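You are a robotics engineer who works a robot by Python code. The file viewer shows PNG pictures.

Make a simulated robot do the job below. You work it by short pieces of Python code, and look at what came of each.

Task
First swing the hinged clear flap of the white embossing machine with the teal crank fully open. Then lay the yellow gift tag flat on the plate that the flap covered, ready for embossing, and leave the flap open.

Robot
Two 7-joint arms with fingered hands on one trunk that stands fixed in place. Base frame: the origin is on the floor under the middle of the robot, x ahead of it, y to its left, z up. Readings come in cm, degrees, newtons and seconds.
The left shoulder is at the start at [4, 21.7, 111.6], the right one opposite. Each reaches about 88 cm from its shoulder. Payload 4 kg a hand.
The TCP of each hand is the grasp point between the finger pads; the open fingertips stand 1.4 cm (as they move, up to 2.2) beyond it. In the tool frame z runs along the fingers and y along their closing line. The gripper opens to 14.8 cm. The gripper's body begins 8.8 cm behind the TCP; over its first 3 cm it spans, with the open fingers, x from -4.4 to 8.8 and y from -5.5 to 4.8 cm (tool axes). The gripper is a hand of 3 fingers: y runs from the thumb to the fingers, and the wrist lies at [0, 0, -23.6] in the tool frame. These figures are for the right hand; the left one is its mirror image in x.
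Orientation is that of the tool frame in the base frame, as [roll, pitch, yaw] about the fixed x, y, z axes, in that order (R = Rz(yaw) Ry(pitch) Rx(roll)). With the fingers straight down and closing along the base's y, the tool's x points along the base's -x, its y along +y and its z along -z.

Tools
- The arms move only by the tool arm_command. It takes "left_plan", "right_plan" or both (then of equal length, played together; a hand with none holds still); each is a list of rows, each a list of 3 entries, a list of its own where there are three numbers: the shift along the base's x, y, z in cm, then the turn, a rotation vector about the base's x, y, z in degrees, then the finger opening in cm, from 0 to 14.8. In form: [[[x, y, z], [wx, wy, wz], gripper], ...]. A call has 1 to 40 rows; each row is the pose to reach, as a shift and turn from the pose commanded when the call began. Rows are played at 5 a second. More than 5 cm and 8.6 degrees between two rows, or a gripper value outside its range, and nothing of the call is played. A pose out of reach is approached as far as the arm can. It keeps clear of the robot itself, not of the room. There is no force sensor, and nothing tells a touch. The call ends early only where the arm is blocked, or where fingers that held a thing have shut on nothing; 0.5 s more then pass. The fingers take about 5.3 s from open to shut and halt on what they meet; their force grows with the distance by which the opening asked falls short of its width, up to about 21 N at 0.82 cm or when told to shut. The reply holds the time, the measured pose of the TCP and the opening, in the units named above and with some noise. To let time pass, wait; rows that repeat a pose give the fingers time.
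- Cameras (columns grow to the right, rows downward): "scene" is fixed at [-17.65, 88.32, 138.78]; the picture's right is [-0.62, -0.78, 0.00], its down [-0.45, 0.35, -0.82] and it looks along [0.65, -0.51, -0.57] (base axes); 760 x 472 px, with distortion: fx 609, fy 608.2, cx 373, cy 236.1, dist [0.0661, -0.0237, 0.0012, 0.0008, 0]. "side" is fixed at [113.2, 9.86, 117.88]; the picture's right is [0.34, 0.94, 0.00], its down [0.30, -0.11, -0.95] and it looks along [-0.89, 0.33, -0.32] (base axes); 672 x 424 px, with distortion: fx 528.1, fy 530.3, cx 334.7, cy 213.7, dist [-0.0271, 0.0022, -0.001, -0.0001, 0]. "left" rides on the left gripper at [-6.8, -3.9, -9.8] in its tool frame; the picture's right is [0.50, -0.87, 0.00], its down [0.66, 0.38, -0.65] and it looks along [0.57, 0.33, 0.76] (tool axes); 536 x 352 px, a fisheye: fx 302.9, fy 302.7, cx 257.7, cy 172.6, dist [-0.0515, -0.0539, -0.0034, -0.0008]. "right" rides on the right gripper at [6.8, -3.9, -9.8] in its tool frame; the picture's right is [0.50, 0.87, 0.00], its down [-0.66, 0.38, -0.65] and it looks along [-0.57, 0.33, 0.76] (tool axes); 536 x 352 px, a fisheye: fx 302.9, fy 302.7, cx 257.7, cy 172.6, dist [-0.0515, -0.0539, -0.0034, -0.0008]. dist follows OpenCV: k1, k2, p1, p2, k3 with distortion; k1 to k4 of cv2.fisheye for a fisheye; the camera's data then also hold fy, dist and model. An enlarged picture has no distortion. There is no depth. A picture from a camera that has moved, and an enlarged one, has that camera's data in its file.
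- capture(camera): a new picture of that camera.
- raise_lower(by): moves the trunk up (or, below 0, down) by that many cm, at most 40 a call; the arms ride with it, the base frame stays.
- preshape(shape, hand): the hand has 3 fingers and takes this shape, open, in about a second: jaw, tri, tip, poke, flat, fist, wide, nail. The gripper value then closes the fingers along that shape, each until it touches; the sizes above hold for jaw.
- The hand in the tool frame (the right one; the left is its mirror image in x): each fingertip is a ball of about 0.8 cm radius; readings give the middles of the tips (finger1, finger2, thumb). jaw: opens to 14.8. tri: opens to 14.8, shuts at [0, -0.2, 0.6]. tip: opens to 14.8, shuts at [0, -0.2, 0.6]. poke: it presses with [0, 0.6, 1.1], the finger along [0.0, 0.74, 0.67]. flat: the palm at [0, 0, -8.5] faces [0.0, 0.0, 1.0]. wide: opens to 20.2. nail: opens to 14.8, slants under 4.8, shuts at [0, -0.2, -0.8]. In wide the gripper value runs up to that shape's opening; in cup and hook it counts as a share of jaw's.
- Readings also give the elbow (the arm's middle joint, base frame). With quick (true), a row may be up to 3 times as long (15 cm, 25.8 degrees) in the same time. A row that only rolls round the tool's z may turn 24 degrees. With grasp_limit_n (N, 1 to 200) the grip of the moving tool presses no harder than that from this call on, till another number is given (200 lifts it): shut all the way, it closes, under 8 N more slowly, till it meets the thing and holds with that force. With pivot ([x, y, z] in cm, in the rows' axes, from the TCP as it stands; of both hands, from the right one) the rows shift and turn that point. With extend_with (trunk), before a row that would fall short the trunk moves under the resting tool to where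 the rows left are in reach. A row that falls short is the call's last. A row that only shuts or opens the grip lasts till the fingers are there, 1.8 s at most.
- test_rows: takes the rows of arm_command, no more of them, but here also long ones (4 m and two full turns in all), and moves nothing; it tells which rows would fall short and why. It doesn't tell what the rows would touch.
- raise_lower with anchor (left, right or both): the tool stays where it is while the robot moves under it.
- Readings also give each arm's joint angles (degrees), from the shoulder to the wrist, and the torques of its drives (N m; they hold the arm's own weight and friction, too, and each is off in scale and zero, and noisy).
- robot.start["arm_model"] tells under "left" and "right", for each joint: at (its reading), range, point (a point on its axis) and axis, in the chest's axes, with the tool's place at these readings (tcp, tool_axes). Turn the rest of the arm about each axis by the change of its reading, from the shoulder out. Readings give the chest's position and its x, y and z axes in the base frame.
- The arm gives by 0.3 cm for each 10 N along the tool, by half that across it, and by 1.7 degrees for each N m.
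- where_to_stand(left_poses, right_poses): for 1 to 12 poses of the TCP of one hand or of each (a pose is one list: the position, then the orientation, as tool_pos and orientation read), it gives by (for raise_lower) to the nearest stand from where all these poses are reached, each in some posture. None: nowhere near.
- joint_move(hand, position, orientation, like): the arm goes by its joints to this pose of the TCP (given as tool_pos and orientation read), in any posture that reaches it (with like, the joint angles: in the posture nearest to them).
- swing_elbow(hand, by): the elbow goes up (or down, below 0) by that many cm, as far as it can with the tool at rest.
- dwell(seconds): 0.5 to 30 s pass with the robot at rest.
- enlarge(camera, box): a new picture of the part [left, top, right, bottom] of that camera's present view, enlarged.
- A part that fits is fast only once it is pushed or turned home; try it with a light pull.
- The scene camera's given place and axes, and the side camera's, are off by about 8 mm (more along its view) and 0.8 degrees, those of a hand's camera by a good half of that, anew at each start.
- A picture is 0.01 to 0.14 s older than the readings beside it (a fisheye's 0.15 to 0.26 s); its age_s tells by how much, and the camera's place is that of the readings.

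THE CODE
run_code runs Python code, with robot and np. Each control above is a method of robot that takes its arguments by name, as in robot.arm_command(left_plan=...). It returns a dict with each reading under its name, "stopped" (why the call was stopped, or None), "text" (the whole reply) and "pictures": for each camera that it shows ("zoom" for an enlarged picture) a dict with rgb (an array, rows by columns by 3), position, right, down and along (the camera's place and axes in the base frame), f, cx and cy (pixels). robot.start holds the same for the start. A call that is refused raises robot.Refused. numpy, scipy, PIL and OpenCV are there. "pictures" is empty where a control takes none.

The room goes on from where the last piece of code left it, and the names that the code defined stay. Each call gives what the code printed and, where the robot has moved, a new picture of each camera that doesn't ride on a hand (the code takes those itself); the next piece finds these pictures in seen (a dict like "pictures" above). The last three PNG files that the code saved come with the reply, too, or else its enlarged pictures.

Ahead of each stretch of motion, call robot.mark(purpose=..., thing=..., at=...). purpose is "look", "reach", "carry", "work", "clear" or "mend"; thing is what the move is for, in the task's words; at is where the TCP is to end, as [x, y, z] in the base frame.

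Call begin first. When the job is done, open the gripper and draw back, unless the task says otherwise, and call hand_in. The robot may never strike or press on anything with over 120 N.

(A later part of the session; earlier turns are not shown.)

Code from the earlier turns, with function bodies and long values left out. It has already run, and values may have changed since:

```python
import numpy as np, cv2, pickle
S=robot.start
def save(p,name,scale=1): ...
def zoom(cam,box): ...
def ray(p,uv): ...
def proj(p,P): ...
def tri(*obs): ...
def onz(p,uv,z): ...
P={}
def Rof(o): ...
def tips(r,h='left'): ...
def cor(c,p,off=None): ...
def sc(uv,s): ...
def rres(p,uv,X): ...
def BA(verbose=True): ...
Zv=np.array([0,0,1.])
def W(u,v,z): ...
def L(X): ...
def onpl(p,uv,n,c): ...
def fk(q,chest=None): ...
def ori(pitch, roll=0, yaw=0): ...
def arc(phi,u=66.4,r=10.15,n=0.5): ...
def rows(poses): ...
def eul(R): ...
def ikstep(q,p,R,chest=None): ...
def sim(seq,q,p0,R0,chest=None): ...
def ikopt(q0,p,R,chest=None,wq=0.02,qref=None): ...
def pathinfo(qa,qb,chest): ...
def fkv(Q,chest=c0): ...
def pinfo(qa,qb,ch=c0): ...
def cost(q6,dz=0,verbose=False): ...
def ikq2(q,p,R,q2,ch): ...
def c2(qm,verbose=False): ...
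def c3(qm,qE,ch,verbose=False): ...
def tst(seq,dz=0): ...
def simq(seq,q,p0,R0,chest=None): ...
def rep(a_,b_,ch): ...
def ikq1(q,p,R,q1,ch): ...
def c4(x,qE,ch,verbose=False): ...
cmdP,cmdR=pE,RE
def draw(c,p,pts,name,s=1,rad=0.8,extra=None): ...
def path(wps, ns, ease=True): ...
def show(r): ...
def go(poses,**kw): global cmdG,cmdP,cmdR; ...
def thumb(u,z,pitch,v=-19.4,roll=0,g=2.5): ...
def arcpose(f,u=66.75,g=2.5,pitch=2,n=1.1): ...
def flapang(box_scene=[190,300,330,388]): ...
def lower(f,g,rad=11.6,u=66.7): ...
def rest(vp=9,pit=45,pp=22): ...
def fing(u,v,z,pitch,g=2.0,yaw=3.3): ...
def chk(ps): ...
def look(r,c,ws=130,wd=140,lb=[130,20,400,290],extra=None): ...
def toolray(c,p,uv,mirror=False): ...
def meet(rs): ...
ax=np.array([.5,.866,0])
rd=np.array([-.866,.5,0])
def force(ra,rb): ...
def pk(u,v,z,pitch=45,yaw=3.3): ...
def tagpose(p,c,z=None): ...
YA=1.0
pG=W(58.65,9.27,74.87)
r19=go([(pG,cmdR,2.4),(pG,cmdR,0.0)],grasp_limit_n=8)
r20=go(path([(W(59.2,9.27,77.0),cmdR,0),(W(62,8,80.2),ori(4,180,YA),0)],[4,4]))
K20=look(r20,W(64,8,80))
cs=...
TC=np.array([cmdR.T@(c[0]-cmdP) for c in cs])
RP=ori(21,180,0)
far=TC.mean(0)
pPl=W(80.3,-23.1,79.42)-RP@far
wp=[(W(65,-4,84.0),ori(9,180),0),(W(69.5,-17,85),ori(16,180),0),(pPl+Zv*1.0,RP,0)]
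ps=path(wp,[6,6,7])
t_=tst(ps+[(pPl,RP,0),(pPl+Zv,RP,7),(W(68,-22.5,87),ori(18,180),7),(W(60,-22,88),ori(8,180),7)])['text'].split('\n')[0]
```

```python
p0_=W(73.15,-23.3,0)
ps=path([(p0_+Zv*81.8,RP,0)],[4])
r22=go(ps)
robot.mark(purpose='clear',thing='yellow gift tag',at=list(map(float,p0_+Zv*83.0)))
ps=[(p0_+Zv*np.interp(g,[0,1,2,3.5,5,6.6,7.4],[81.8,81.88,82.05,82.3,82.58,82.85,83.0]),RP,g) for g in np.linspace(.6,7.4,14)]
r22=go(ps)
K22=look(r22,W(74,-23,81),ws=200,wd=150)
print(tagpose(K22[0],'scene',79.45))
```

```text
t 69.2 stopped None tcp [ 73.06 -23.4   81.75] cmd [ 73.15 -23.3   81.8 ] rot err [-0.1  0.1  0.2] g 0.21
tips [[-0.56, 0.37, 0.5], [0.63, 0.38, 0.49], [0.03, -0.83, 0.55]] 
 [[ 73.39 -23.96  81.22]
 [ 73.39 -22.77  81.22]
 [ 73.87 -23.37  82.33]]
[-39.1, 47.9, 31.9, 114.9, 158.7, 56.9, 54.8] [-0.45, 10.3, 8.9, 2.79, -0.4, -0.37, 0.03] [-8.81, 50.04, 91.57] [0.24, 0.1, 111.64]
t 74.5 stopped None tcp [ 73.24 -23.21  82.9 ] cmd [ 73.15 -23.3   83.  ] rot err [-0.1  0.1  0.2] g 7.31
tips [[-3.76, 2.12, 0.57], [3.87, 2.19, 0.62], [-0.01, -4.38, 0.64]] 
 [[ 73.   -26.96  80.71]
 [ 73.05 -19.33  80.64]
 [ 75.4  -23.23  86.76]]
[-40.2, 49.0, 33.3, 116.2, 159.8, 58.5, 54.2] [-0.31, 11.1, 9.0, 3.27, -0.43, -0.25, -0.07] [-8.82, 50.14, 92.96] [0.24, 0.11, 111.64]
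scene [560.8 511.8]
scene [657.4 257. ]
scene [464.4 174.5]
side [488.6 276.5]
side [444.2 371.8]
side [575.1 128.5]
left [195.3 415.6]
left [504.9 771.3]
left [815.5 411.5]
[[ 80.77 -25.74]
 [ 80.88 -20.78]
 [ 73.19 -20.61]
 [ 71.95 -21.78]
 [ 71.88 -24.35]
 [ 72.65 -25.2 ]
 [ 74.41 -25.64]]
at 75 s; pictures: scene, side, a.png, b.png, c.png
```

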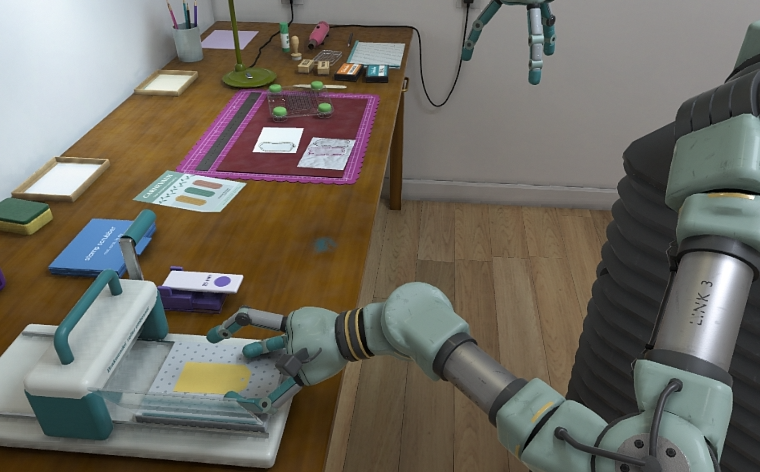

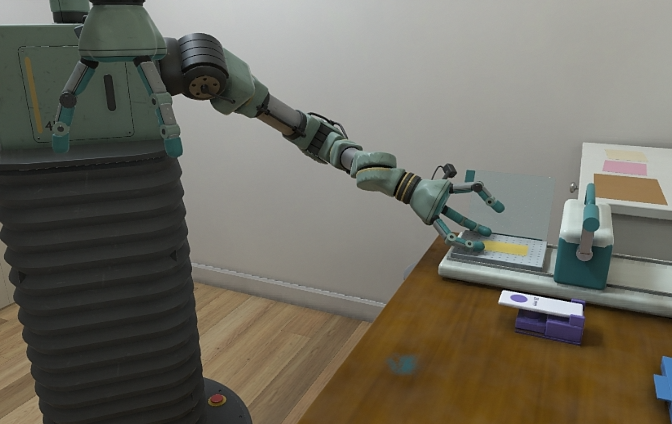

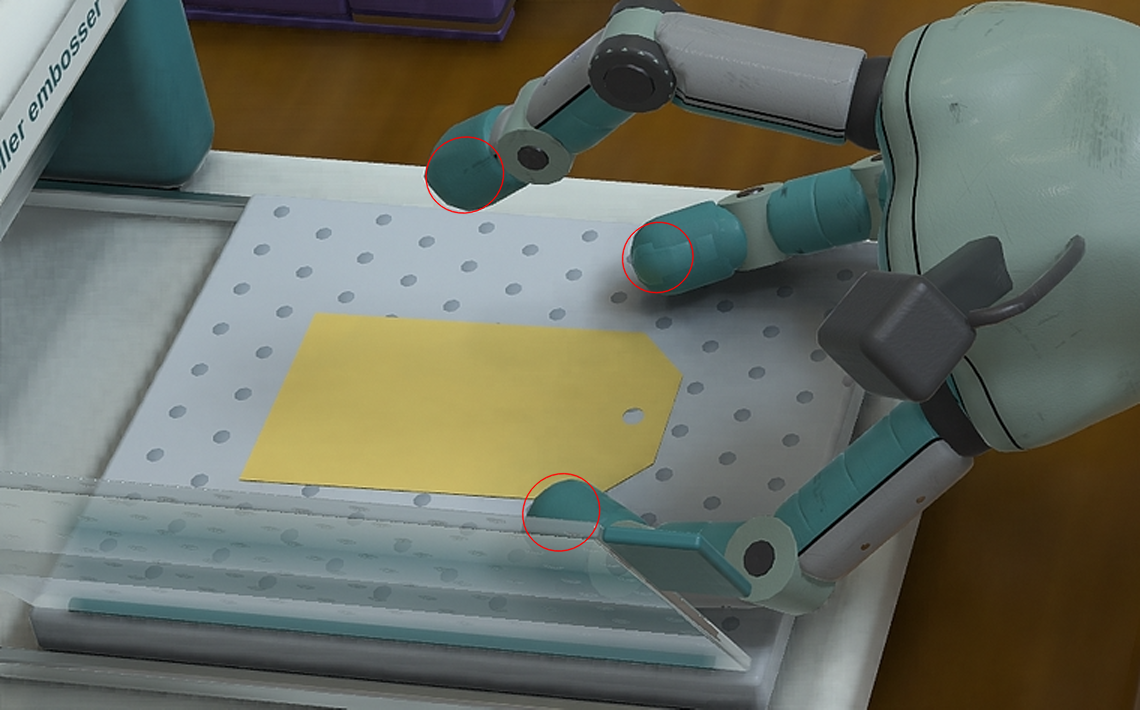

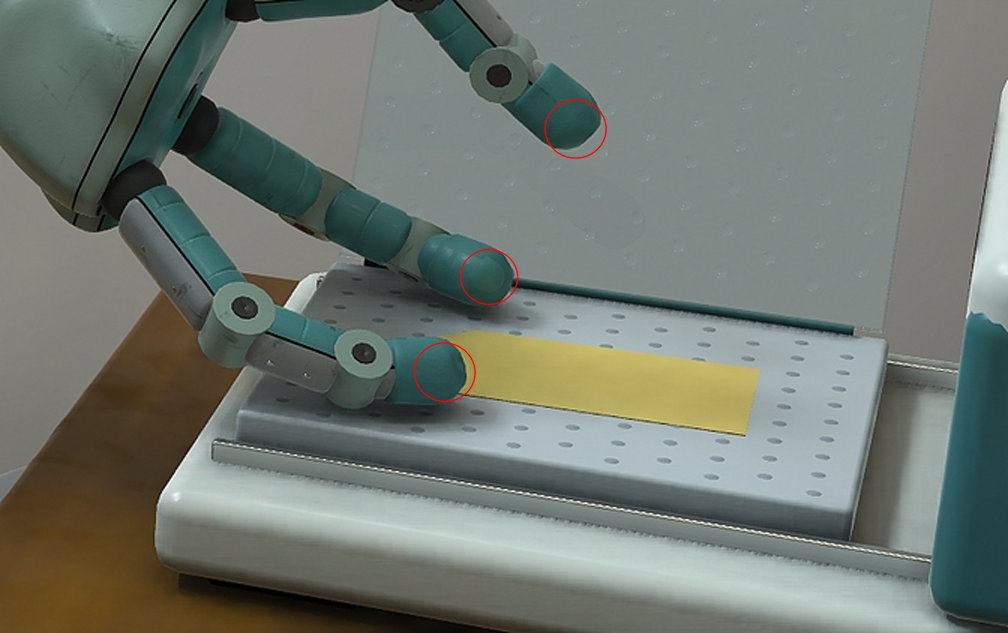

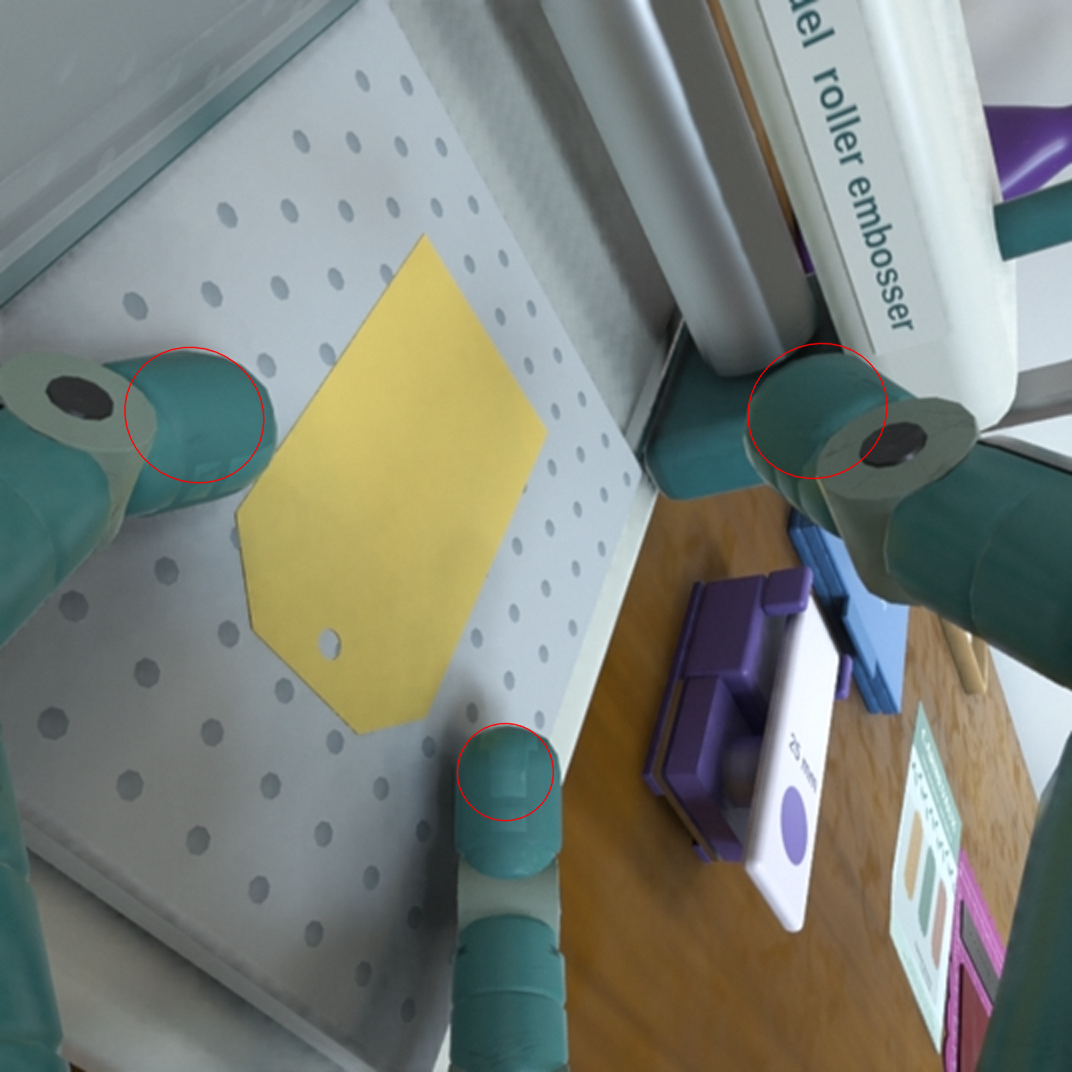

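```python
wp=[(W(69.5,-23.0,85.2),ori(18,180),7.4),(W(56,-23,87),ori(2,180),10)]
ps=path(wp,[4,8]);chk(ps)
t_=tst(ps)['text'].split('\n')[0];print(t_)
if t_.startswith('every'):
    robot.mark(purpose='clear',thing='yellow gift tag',at=list(map(float,wp[-1][0])))
    r23=go(ps)
    F1=zoom('scene',[80,310,320,460]);F2=zoom('side',[420,160,640,300])
    draw('scene',F1,[],'a.png',1.5,extra=[arc(118,66.36,12.27,0),P['hinge_near'],P['hinge_far']]);save(F2,'b.png',1.5)
    print(tagpose(F1,'scene',79.45))
    now=robot.capture(camera='scene')['pictures']['scene']['rgb']
    save(np.clip(np.abs(now.astype(int)-S['pictures']['scene']['rgb'])*3,0,255).astype(np.uint8),'c.png')
```

```text
max step 2.2980272515092297 2.759014423076926
every row is in reach
t 77.3 stopped None tcp [ 55.96 -22.95  87.07] cmd [ 56. -23.  87.] rot err [ 0.3 -0.4  0.1] g 9.84
tips [[-5.11, 2.86, 0.48], [5.03, 2.93, 0.61], [-0.03, -5.77, 0.59]] 
 [[ 56.31 -28.08  84.22]
 [ 56.45 -17.94  84.09]
 [ 56.79 -22.95  92.81]]
[-48.1, 13.0, 36.0, 138.9, 130.5, 40.8, 60.7] [-5.47, 4.39, 5.37, 4.09, -0.46, -0.34, 0.01] [-20.36, 31.63, 86.27] [0.28, 0.2, 111.59]
[[ 80.77 -25.76]
 [ 80.89 -20.81]
 [ 73.32 -20.6 ]
 [ 71.98 -21.75]
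 [ 71.91 -24.38]
 [ 73.03 -25.58]]
at 77 s; pictures: scene, side, a.png, b.png, c.png
```

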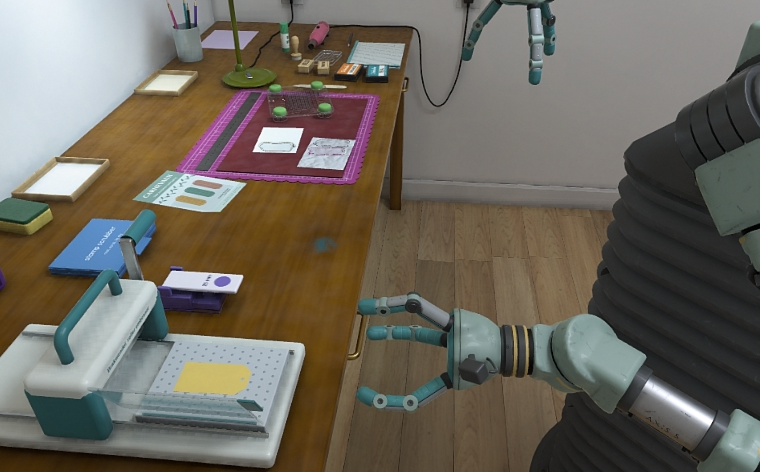

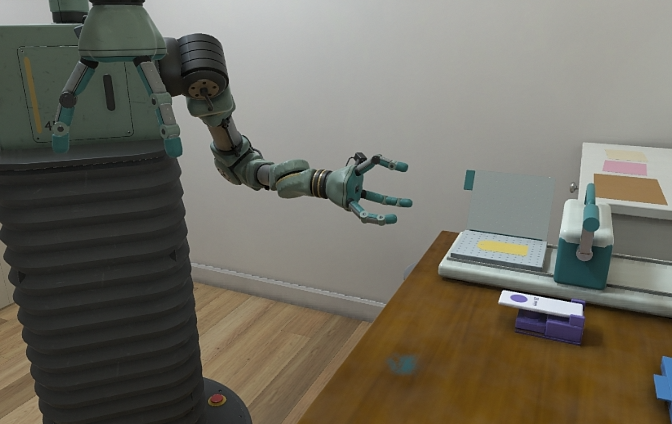

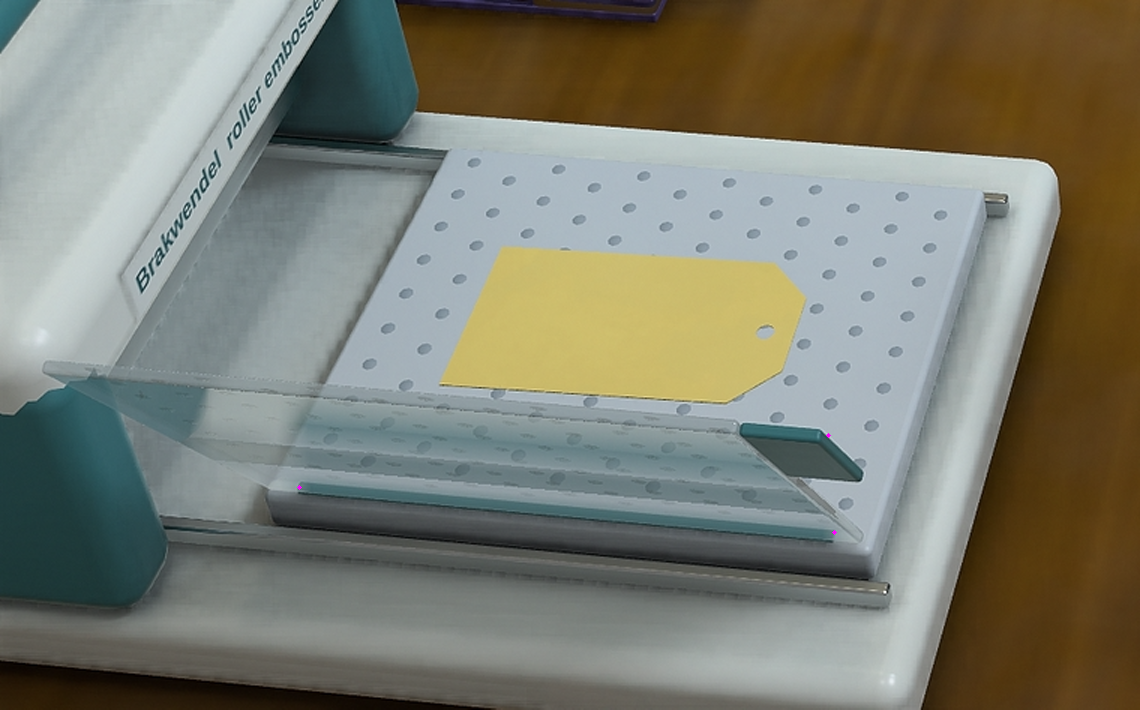

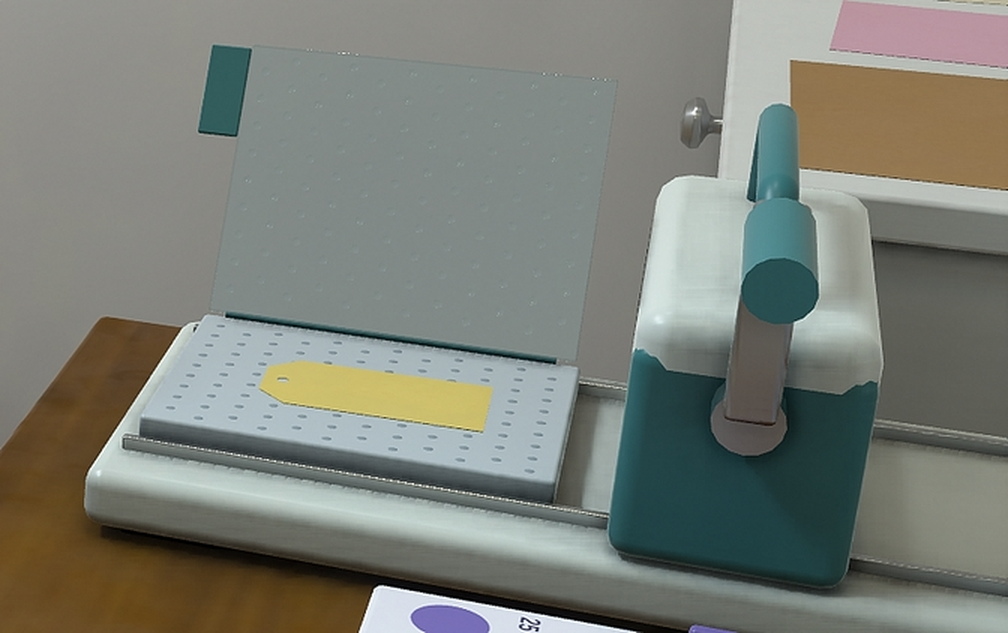

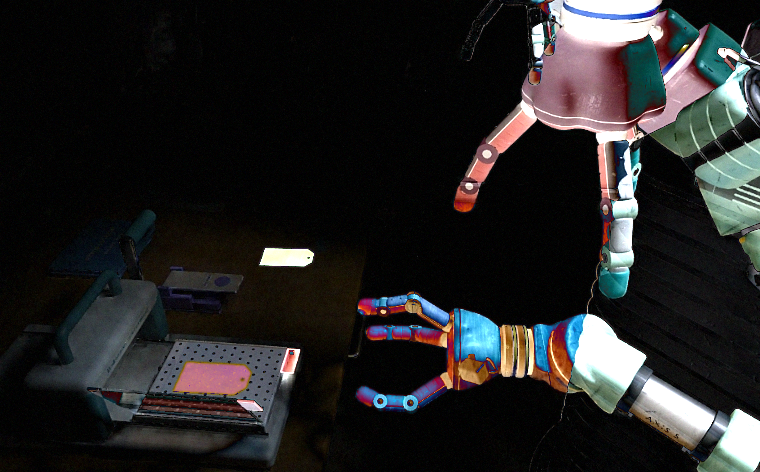

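Request:
hand_in()

```text
Handed in.
```

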